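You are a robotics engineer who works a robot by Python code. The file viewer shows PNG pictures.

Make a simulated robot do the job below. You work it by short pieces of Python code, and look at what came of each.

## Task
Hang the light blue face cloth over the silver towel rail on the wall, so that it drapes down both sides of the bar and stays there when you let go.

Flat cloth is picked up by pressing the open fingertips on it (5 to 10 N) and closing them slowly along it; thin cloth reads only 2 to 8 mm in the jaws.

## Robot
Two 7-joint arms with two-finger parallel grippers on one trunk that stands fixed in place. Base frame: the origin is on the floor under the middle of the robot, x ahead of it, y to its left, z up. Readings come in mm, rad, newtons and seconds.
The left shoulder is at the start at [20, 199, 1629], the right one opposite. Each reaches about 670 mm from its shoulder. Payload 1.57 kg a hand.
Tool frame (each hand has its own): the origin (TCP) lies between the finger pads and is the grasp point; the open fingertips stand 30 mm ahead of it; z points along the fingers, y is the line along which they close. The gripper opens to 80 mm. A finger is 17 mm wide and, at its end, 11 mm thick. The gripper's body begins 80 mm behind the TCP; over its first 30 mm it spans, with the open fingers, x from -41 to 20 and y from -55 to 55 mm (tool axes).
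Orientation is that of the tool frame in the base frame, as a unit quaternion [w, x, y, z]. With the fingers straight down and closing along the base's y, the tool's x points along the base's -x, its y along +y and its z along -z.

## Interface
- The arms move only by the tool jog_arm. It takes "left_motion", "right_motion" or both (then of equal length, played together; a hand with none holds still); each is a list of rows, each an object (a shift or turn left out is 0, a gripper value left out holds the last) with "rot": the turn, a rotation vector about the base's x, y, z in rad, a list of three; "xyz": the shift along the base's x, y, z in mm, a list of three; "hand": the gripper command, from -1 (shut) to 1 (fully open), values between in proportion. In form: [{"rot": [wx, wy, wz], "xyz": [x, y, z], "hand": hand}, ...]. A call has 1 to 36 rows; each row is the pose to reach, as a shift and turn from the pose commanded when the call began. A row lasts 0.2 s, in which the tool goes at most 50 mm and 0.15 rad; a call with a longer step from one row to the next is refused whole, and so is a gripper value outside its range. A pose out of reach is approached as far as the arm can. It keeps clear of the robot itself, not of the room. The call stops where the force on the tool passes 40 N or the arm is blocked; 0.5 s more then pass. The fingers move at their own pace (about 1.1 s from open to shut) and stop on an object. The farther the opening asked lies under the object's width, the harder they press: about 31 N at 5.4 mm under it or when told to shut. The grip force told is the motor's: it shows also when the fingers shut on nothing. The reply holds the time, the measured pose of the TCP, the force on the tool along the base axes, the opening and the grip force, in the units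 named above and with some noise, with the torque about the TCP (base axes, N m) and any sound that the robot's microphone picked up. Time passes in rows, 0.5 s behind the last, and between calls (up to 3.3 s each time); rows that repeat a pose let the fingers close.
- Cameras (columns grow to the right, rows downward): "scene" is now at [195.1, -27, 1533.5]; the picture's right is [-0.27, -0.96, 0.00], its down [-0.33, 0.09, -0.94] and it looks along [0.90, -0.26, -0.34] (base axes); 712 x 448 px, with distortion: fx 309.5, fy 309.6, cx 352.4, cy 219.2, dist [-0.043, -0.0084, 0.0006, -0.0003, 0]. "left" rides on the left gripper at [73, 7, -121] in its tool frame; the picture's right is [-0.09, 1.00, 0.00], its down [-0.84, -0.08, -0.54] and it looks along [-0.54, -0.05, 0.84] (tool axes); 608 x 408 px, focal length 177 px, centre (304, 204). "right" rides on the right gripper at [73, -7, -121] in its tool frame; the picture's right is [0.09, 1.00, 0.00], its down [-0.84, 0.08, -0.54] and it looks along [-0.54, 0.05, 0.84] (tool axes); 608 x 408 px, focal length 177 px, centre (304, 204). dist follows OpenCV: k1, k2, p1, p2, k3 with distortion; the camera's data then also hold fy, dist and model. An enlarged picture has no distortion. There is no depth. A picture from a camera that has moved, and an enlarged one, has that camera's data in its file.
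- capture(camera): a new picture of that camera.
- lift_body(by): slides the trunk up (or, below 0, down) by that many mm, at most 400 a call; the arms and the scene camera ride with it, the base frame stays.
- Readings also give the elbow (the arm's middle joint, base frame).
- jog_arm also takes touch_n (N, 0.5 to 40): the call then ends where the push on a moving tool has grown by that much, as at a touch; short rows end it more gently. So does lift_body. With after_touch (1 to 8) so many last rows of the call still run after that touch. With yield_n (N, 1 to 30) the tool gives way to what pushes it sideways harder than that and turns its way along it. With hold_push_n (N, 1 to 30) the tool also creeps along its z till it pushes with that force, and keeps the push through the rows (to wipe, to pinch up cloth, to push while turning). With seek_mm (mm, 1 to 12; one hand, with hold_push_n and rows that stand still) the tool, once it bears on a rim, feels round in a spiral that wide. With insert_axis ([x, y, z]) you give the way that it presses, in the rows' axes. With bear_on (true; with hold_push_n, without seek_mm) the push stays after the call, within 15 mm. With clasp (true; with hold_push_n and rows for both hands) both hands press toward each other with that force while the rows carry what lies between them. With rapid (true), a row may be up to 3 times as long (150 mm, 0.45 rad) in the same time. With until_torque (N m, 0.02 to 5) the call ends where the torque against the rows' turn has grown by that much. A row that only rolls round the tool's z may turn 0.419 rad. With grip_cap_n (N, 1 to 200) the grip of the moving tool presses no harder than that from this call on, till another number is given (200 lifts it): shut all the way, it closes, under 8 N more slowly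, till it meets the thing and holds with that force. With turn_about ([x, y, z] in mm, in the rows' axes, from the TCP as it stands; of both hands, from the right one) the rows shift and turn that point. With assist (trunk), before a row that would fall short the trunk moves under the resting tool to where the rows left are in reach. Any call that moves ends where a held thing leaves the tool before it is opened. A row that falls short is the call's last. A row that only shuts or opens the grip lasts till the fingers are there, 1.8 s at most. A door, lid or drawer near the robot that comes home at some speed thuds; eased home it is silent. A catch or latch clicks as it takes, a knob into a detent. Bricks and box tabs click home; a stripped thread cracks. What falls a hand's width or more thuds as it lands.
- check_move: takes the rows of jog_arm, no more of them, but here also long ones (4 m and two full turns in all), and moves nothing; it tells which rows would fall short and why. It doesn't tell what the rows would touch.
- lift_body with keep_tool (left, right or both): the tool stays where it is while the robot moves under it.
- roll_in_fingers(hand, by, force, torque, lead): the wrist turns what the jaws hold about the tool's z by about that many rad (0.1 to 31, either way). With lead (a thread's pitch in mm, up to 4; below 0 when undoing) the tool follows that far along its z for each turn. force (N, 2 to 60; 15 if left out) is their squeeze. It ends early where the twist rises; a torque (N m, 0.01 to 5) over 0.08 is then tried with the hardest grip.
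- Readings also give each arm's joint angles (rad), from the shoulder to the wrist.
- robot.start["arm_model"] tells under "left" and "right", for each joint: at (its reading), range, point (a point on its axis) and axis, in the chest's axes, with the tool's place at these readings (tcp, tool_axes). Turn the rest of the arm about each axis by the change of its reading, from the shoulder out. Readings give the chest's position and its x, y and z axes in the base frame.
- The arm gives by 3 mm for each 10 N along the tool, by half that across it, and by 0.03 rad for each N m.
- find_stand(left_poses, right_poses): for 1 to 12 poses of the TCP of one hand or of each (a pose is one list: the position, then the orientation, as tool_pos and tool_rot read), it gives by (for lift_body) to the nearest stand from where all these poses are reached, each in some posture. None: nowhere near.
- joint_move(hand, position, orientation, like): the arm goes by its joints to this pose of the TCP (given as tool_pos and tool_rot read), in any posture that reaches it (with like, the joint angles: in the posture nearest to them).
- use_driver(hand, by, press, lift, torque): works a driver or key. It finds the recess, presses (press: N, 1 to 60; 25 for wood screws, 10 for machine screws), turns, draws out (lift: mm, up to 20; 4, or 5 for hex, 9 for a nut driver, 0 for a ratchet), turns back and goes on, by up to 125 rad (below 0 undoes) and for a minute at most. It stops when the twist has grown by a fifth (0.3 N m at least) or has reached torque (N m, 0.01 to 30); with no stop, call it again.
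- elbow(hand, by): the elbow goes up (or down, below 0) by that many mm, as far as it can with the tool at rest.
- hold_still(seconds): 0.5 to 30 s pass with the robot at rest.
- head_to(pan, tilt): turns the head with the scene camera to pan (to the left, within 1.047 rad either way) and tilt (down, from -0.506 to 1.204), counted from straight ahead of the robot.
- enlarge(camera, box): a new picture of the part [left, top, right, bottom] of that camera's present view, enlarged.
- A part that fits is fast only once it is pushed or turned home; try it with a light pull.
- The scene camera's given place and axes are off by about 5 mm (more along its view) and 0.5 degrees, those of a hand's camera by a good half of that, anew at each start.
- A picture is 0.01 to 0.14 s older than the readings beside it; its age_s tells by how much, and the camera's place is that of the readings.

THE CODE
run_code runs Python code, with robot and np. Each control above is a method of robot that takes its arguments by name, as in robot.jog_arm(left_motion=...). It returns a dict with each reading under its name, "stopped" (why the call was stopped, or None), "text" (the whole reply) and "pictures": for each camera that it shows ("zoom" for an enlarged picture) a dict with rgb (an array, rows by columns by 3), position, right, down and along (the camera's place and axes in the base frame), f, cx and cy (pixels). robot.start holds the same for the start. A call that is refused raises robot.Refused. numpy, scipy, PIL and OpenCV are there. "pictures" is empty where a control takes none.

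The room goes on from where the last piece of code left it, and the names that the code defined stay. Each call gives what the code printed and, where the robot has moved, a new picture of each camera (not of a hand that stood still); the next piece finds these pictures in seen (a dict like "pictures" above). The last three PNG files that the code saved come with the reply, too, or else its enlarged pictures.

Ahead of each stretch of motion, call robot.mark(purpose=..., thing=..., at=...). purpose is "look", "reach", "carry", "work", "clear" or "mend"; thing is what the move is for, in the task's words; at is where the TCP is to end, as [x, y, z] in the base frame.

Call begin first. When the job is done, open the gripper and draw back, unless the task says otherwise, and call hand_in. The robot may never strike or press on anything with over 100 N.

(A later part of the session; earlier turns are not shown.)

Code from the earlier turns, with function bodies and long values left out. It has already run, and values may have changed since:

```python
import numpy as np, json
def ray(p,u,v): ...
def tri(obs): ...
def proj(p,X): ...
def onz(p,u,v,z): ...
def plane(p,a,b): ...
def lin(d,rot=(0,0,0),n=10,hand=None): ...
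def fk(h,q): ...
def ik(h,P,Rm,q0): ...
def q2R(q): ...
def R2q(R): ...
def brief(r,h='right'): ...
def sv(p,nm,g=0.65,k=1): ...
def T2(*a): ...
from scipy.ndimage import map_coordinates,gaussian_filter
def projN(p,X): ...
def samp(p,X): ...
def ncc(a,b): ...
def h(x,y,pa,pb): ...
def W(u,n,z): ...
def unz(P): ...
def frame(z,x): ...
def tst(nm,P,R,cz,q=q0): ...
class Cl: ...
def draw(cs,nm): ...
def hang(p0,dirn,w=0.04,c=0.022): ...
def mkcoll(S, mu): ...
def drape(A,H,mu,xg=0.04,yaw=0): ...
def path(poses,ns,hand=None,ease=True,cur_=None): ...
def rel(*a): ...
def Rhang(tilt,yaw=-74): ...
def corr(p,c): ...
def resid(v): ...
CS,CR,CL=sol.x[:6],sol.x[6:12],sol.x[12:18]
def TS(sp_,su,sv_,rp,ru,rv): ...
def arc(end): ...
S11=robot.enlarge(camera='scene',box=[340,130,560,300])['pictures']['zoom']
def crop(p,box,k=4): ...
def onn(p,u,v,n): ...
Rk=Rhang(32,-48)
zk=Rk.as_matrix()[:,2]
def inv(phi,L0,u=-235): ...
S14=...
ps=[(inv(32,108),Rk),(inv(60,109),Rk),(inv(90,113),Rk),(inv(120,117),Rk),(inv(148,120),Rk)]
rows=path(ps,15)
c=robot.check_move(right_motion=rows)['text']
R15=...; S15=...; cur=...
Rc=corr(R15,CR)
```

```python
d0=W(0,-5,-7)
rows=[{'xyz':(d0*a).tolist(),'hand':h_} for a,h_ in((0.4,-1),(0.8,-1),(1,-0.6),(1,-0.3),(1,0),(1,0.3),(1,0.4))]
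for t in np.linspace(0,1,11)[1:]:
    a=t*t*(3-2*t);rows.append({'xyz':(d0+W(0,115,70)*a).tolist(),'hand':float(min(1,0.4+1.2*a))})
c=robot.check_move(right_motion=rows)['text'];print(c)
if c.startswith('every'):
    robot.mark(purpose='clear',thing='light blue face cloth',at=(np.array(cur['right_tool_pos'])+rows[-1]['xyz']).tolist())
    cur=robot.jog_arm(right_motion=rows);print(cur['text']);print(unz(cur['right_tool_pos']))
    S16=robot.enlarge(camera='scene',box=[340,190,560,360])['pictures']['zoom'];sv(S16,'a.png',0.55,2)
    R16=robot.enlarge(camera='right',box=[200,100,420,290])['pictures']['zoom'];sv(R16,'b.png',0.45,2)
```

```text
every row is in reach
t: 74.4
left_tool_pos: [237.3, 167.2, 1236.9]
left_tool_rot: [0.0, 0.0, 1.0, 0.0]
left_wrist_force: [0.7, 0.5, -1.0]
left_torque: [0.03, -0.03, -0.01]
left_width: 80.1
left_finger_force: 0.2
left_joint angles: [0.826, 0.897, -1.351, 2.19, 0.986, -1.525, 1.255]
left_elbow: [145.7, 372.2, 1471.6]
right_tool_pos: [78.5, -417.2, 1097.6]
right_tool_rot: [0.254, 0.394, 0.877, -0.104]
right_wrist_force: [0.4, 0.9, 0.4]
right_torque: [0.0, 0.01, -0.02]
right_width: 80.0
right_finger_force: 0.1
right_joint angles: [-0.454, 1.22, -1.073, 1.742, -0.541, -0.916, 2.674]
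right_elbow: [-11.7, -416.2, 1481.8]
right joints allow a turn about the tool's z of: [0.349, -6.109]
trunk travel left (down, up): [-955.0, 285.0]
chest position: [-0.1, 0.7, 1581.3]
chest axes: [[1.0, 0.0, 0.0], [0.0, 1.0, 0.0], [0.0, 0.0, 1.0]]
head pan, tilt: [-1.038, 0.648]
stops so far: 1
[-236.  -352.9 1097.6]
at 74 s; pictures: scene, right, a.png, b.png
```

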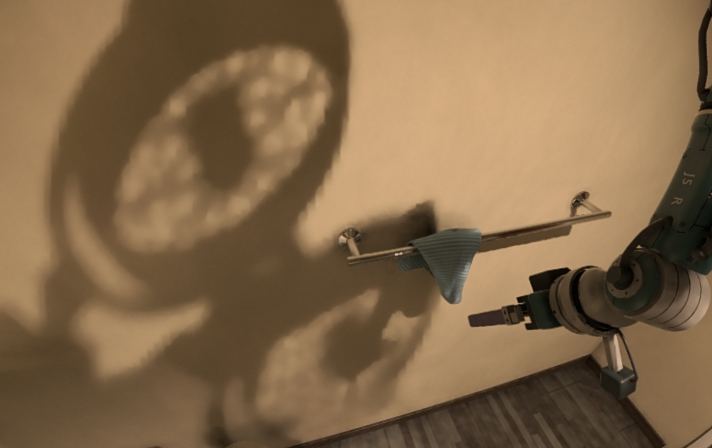

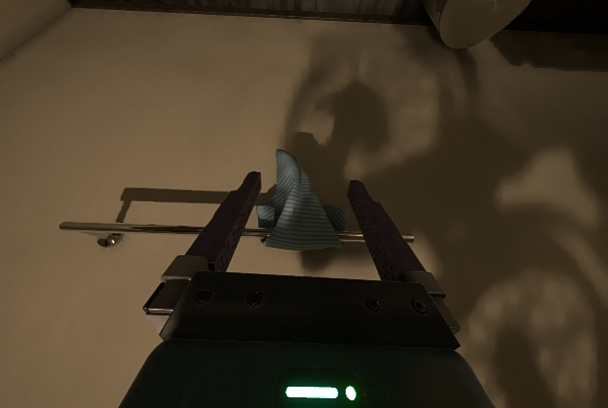

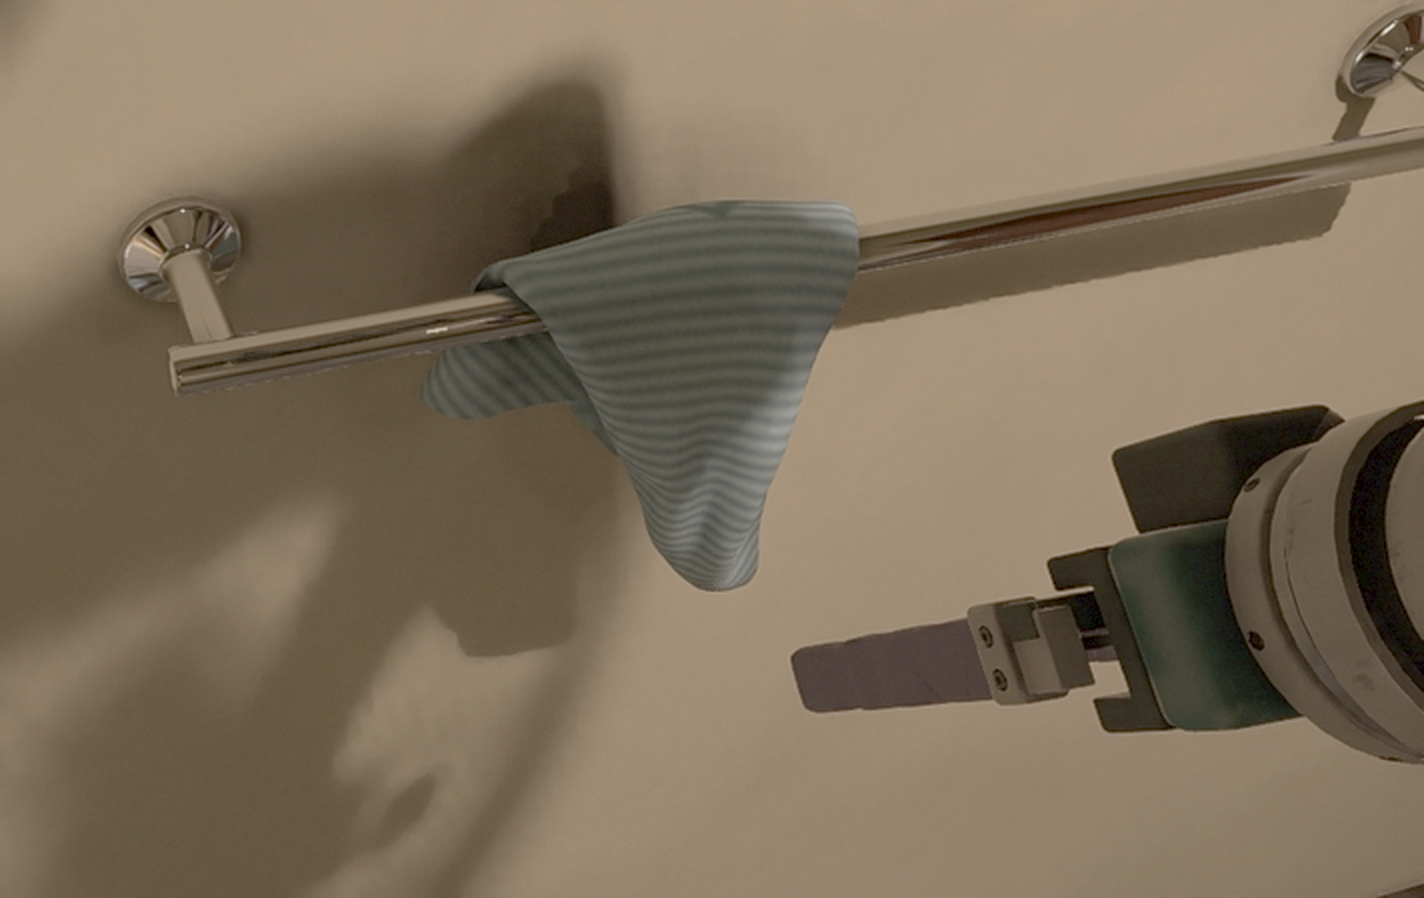

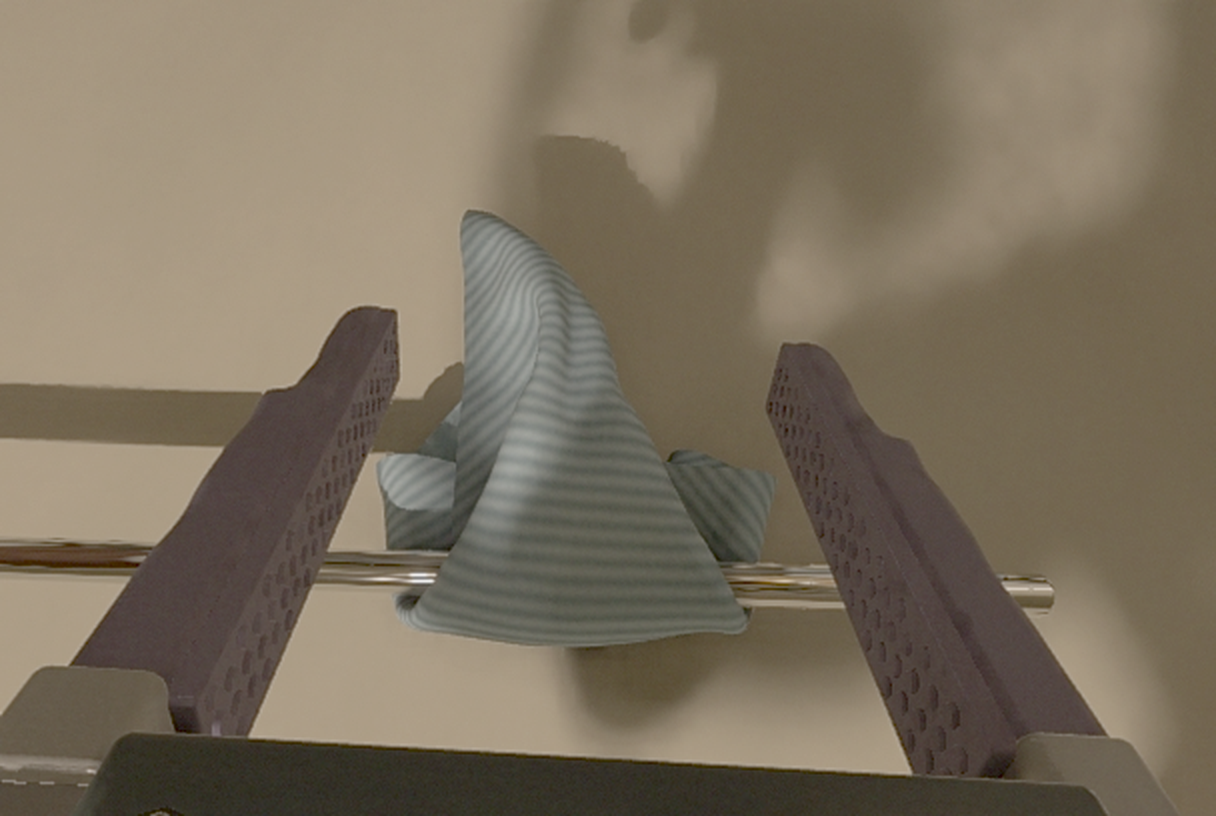

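```python
print('front tip',TS(S16,738,587,R16,470,211),'left fold',TS(S16,421,398,R16,776,477))
robot.hold_still(seconds=4)
R17=robot.enlarge(camera='right',box=[200,100,420,290])['pictures']['zoom']
def mask(p):
    a=gaussian_filter(p['rgb'].astype(float),(1.5,1.5,0));return (a[...,1]>a[...,0]*1.0)&(a[...,1]>20)
for p in(R16,R17):
    m=mask(p)[90:335,180:395];y,x=np.nonzero(m);print(m.sum(),x.mean().round(1),y.mean().round(1),y.min())
sv(R17,'b.png',0.45,2)
Lc=robot.capture(camera='left')['pictures']['left'];sv(Lc,'c.png',0.6,2);print(2*proj(Lc,[515,-92,390]))
```

```text
front tip (array([-294.5, -523.1,  895.8]), [0.2, 0.2]) left fold (array([-144.3, -553. , 1020.3]), [0.0, 0.0])
18172 94.3 143.2 19
18980 94.0 144.2 19
[525.98143416 333.58412477]
at 78 s; pictures: scene, b.png, c.png
```

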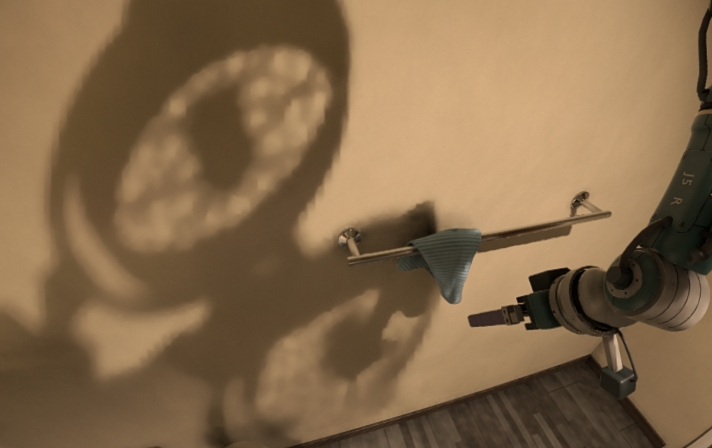

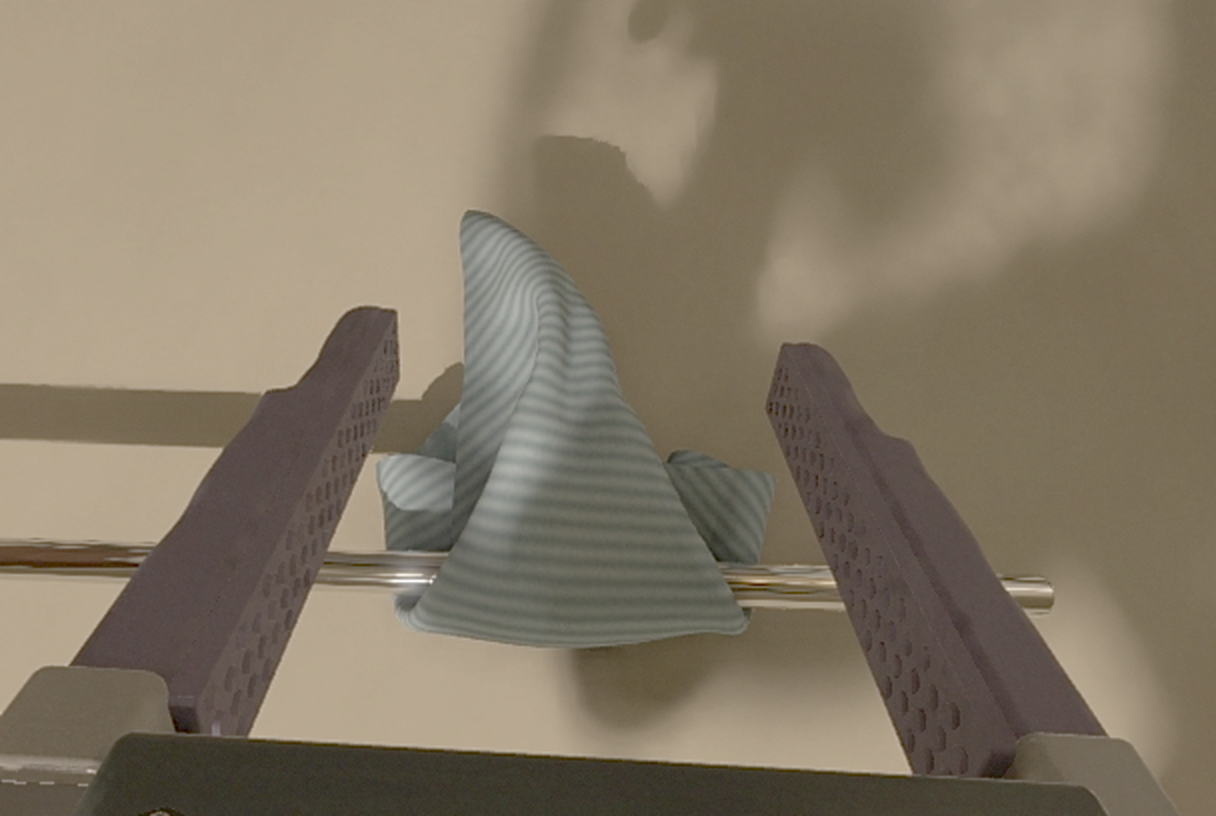

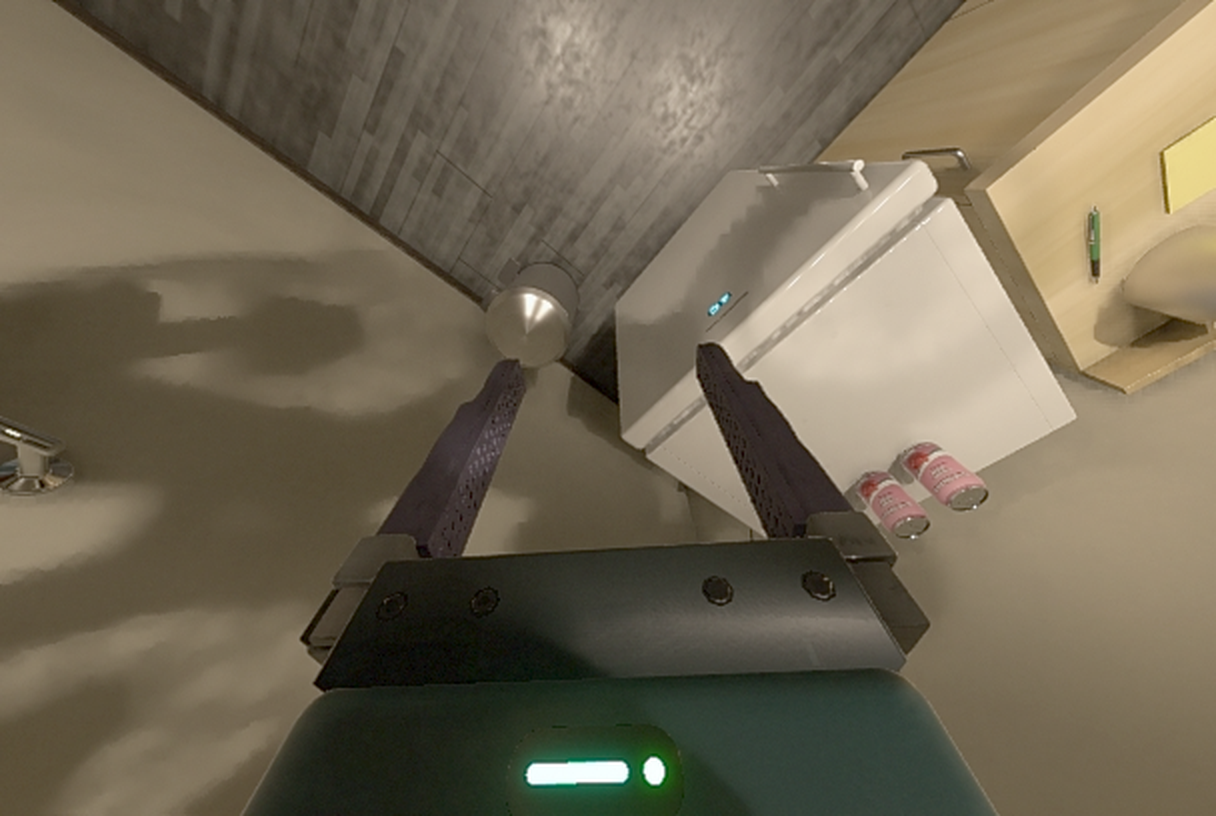

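Request:
hand_in()

```text
Handed in.
```

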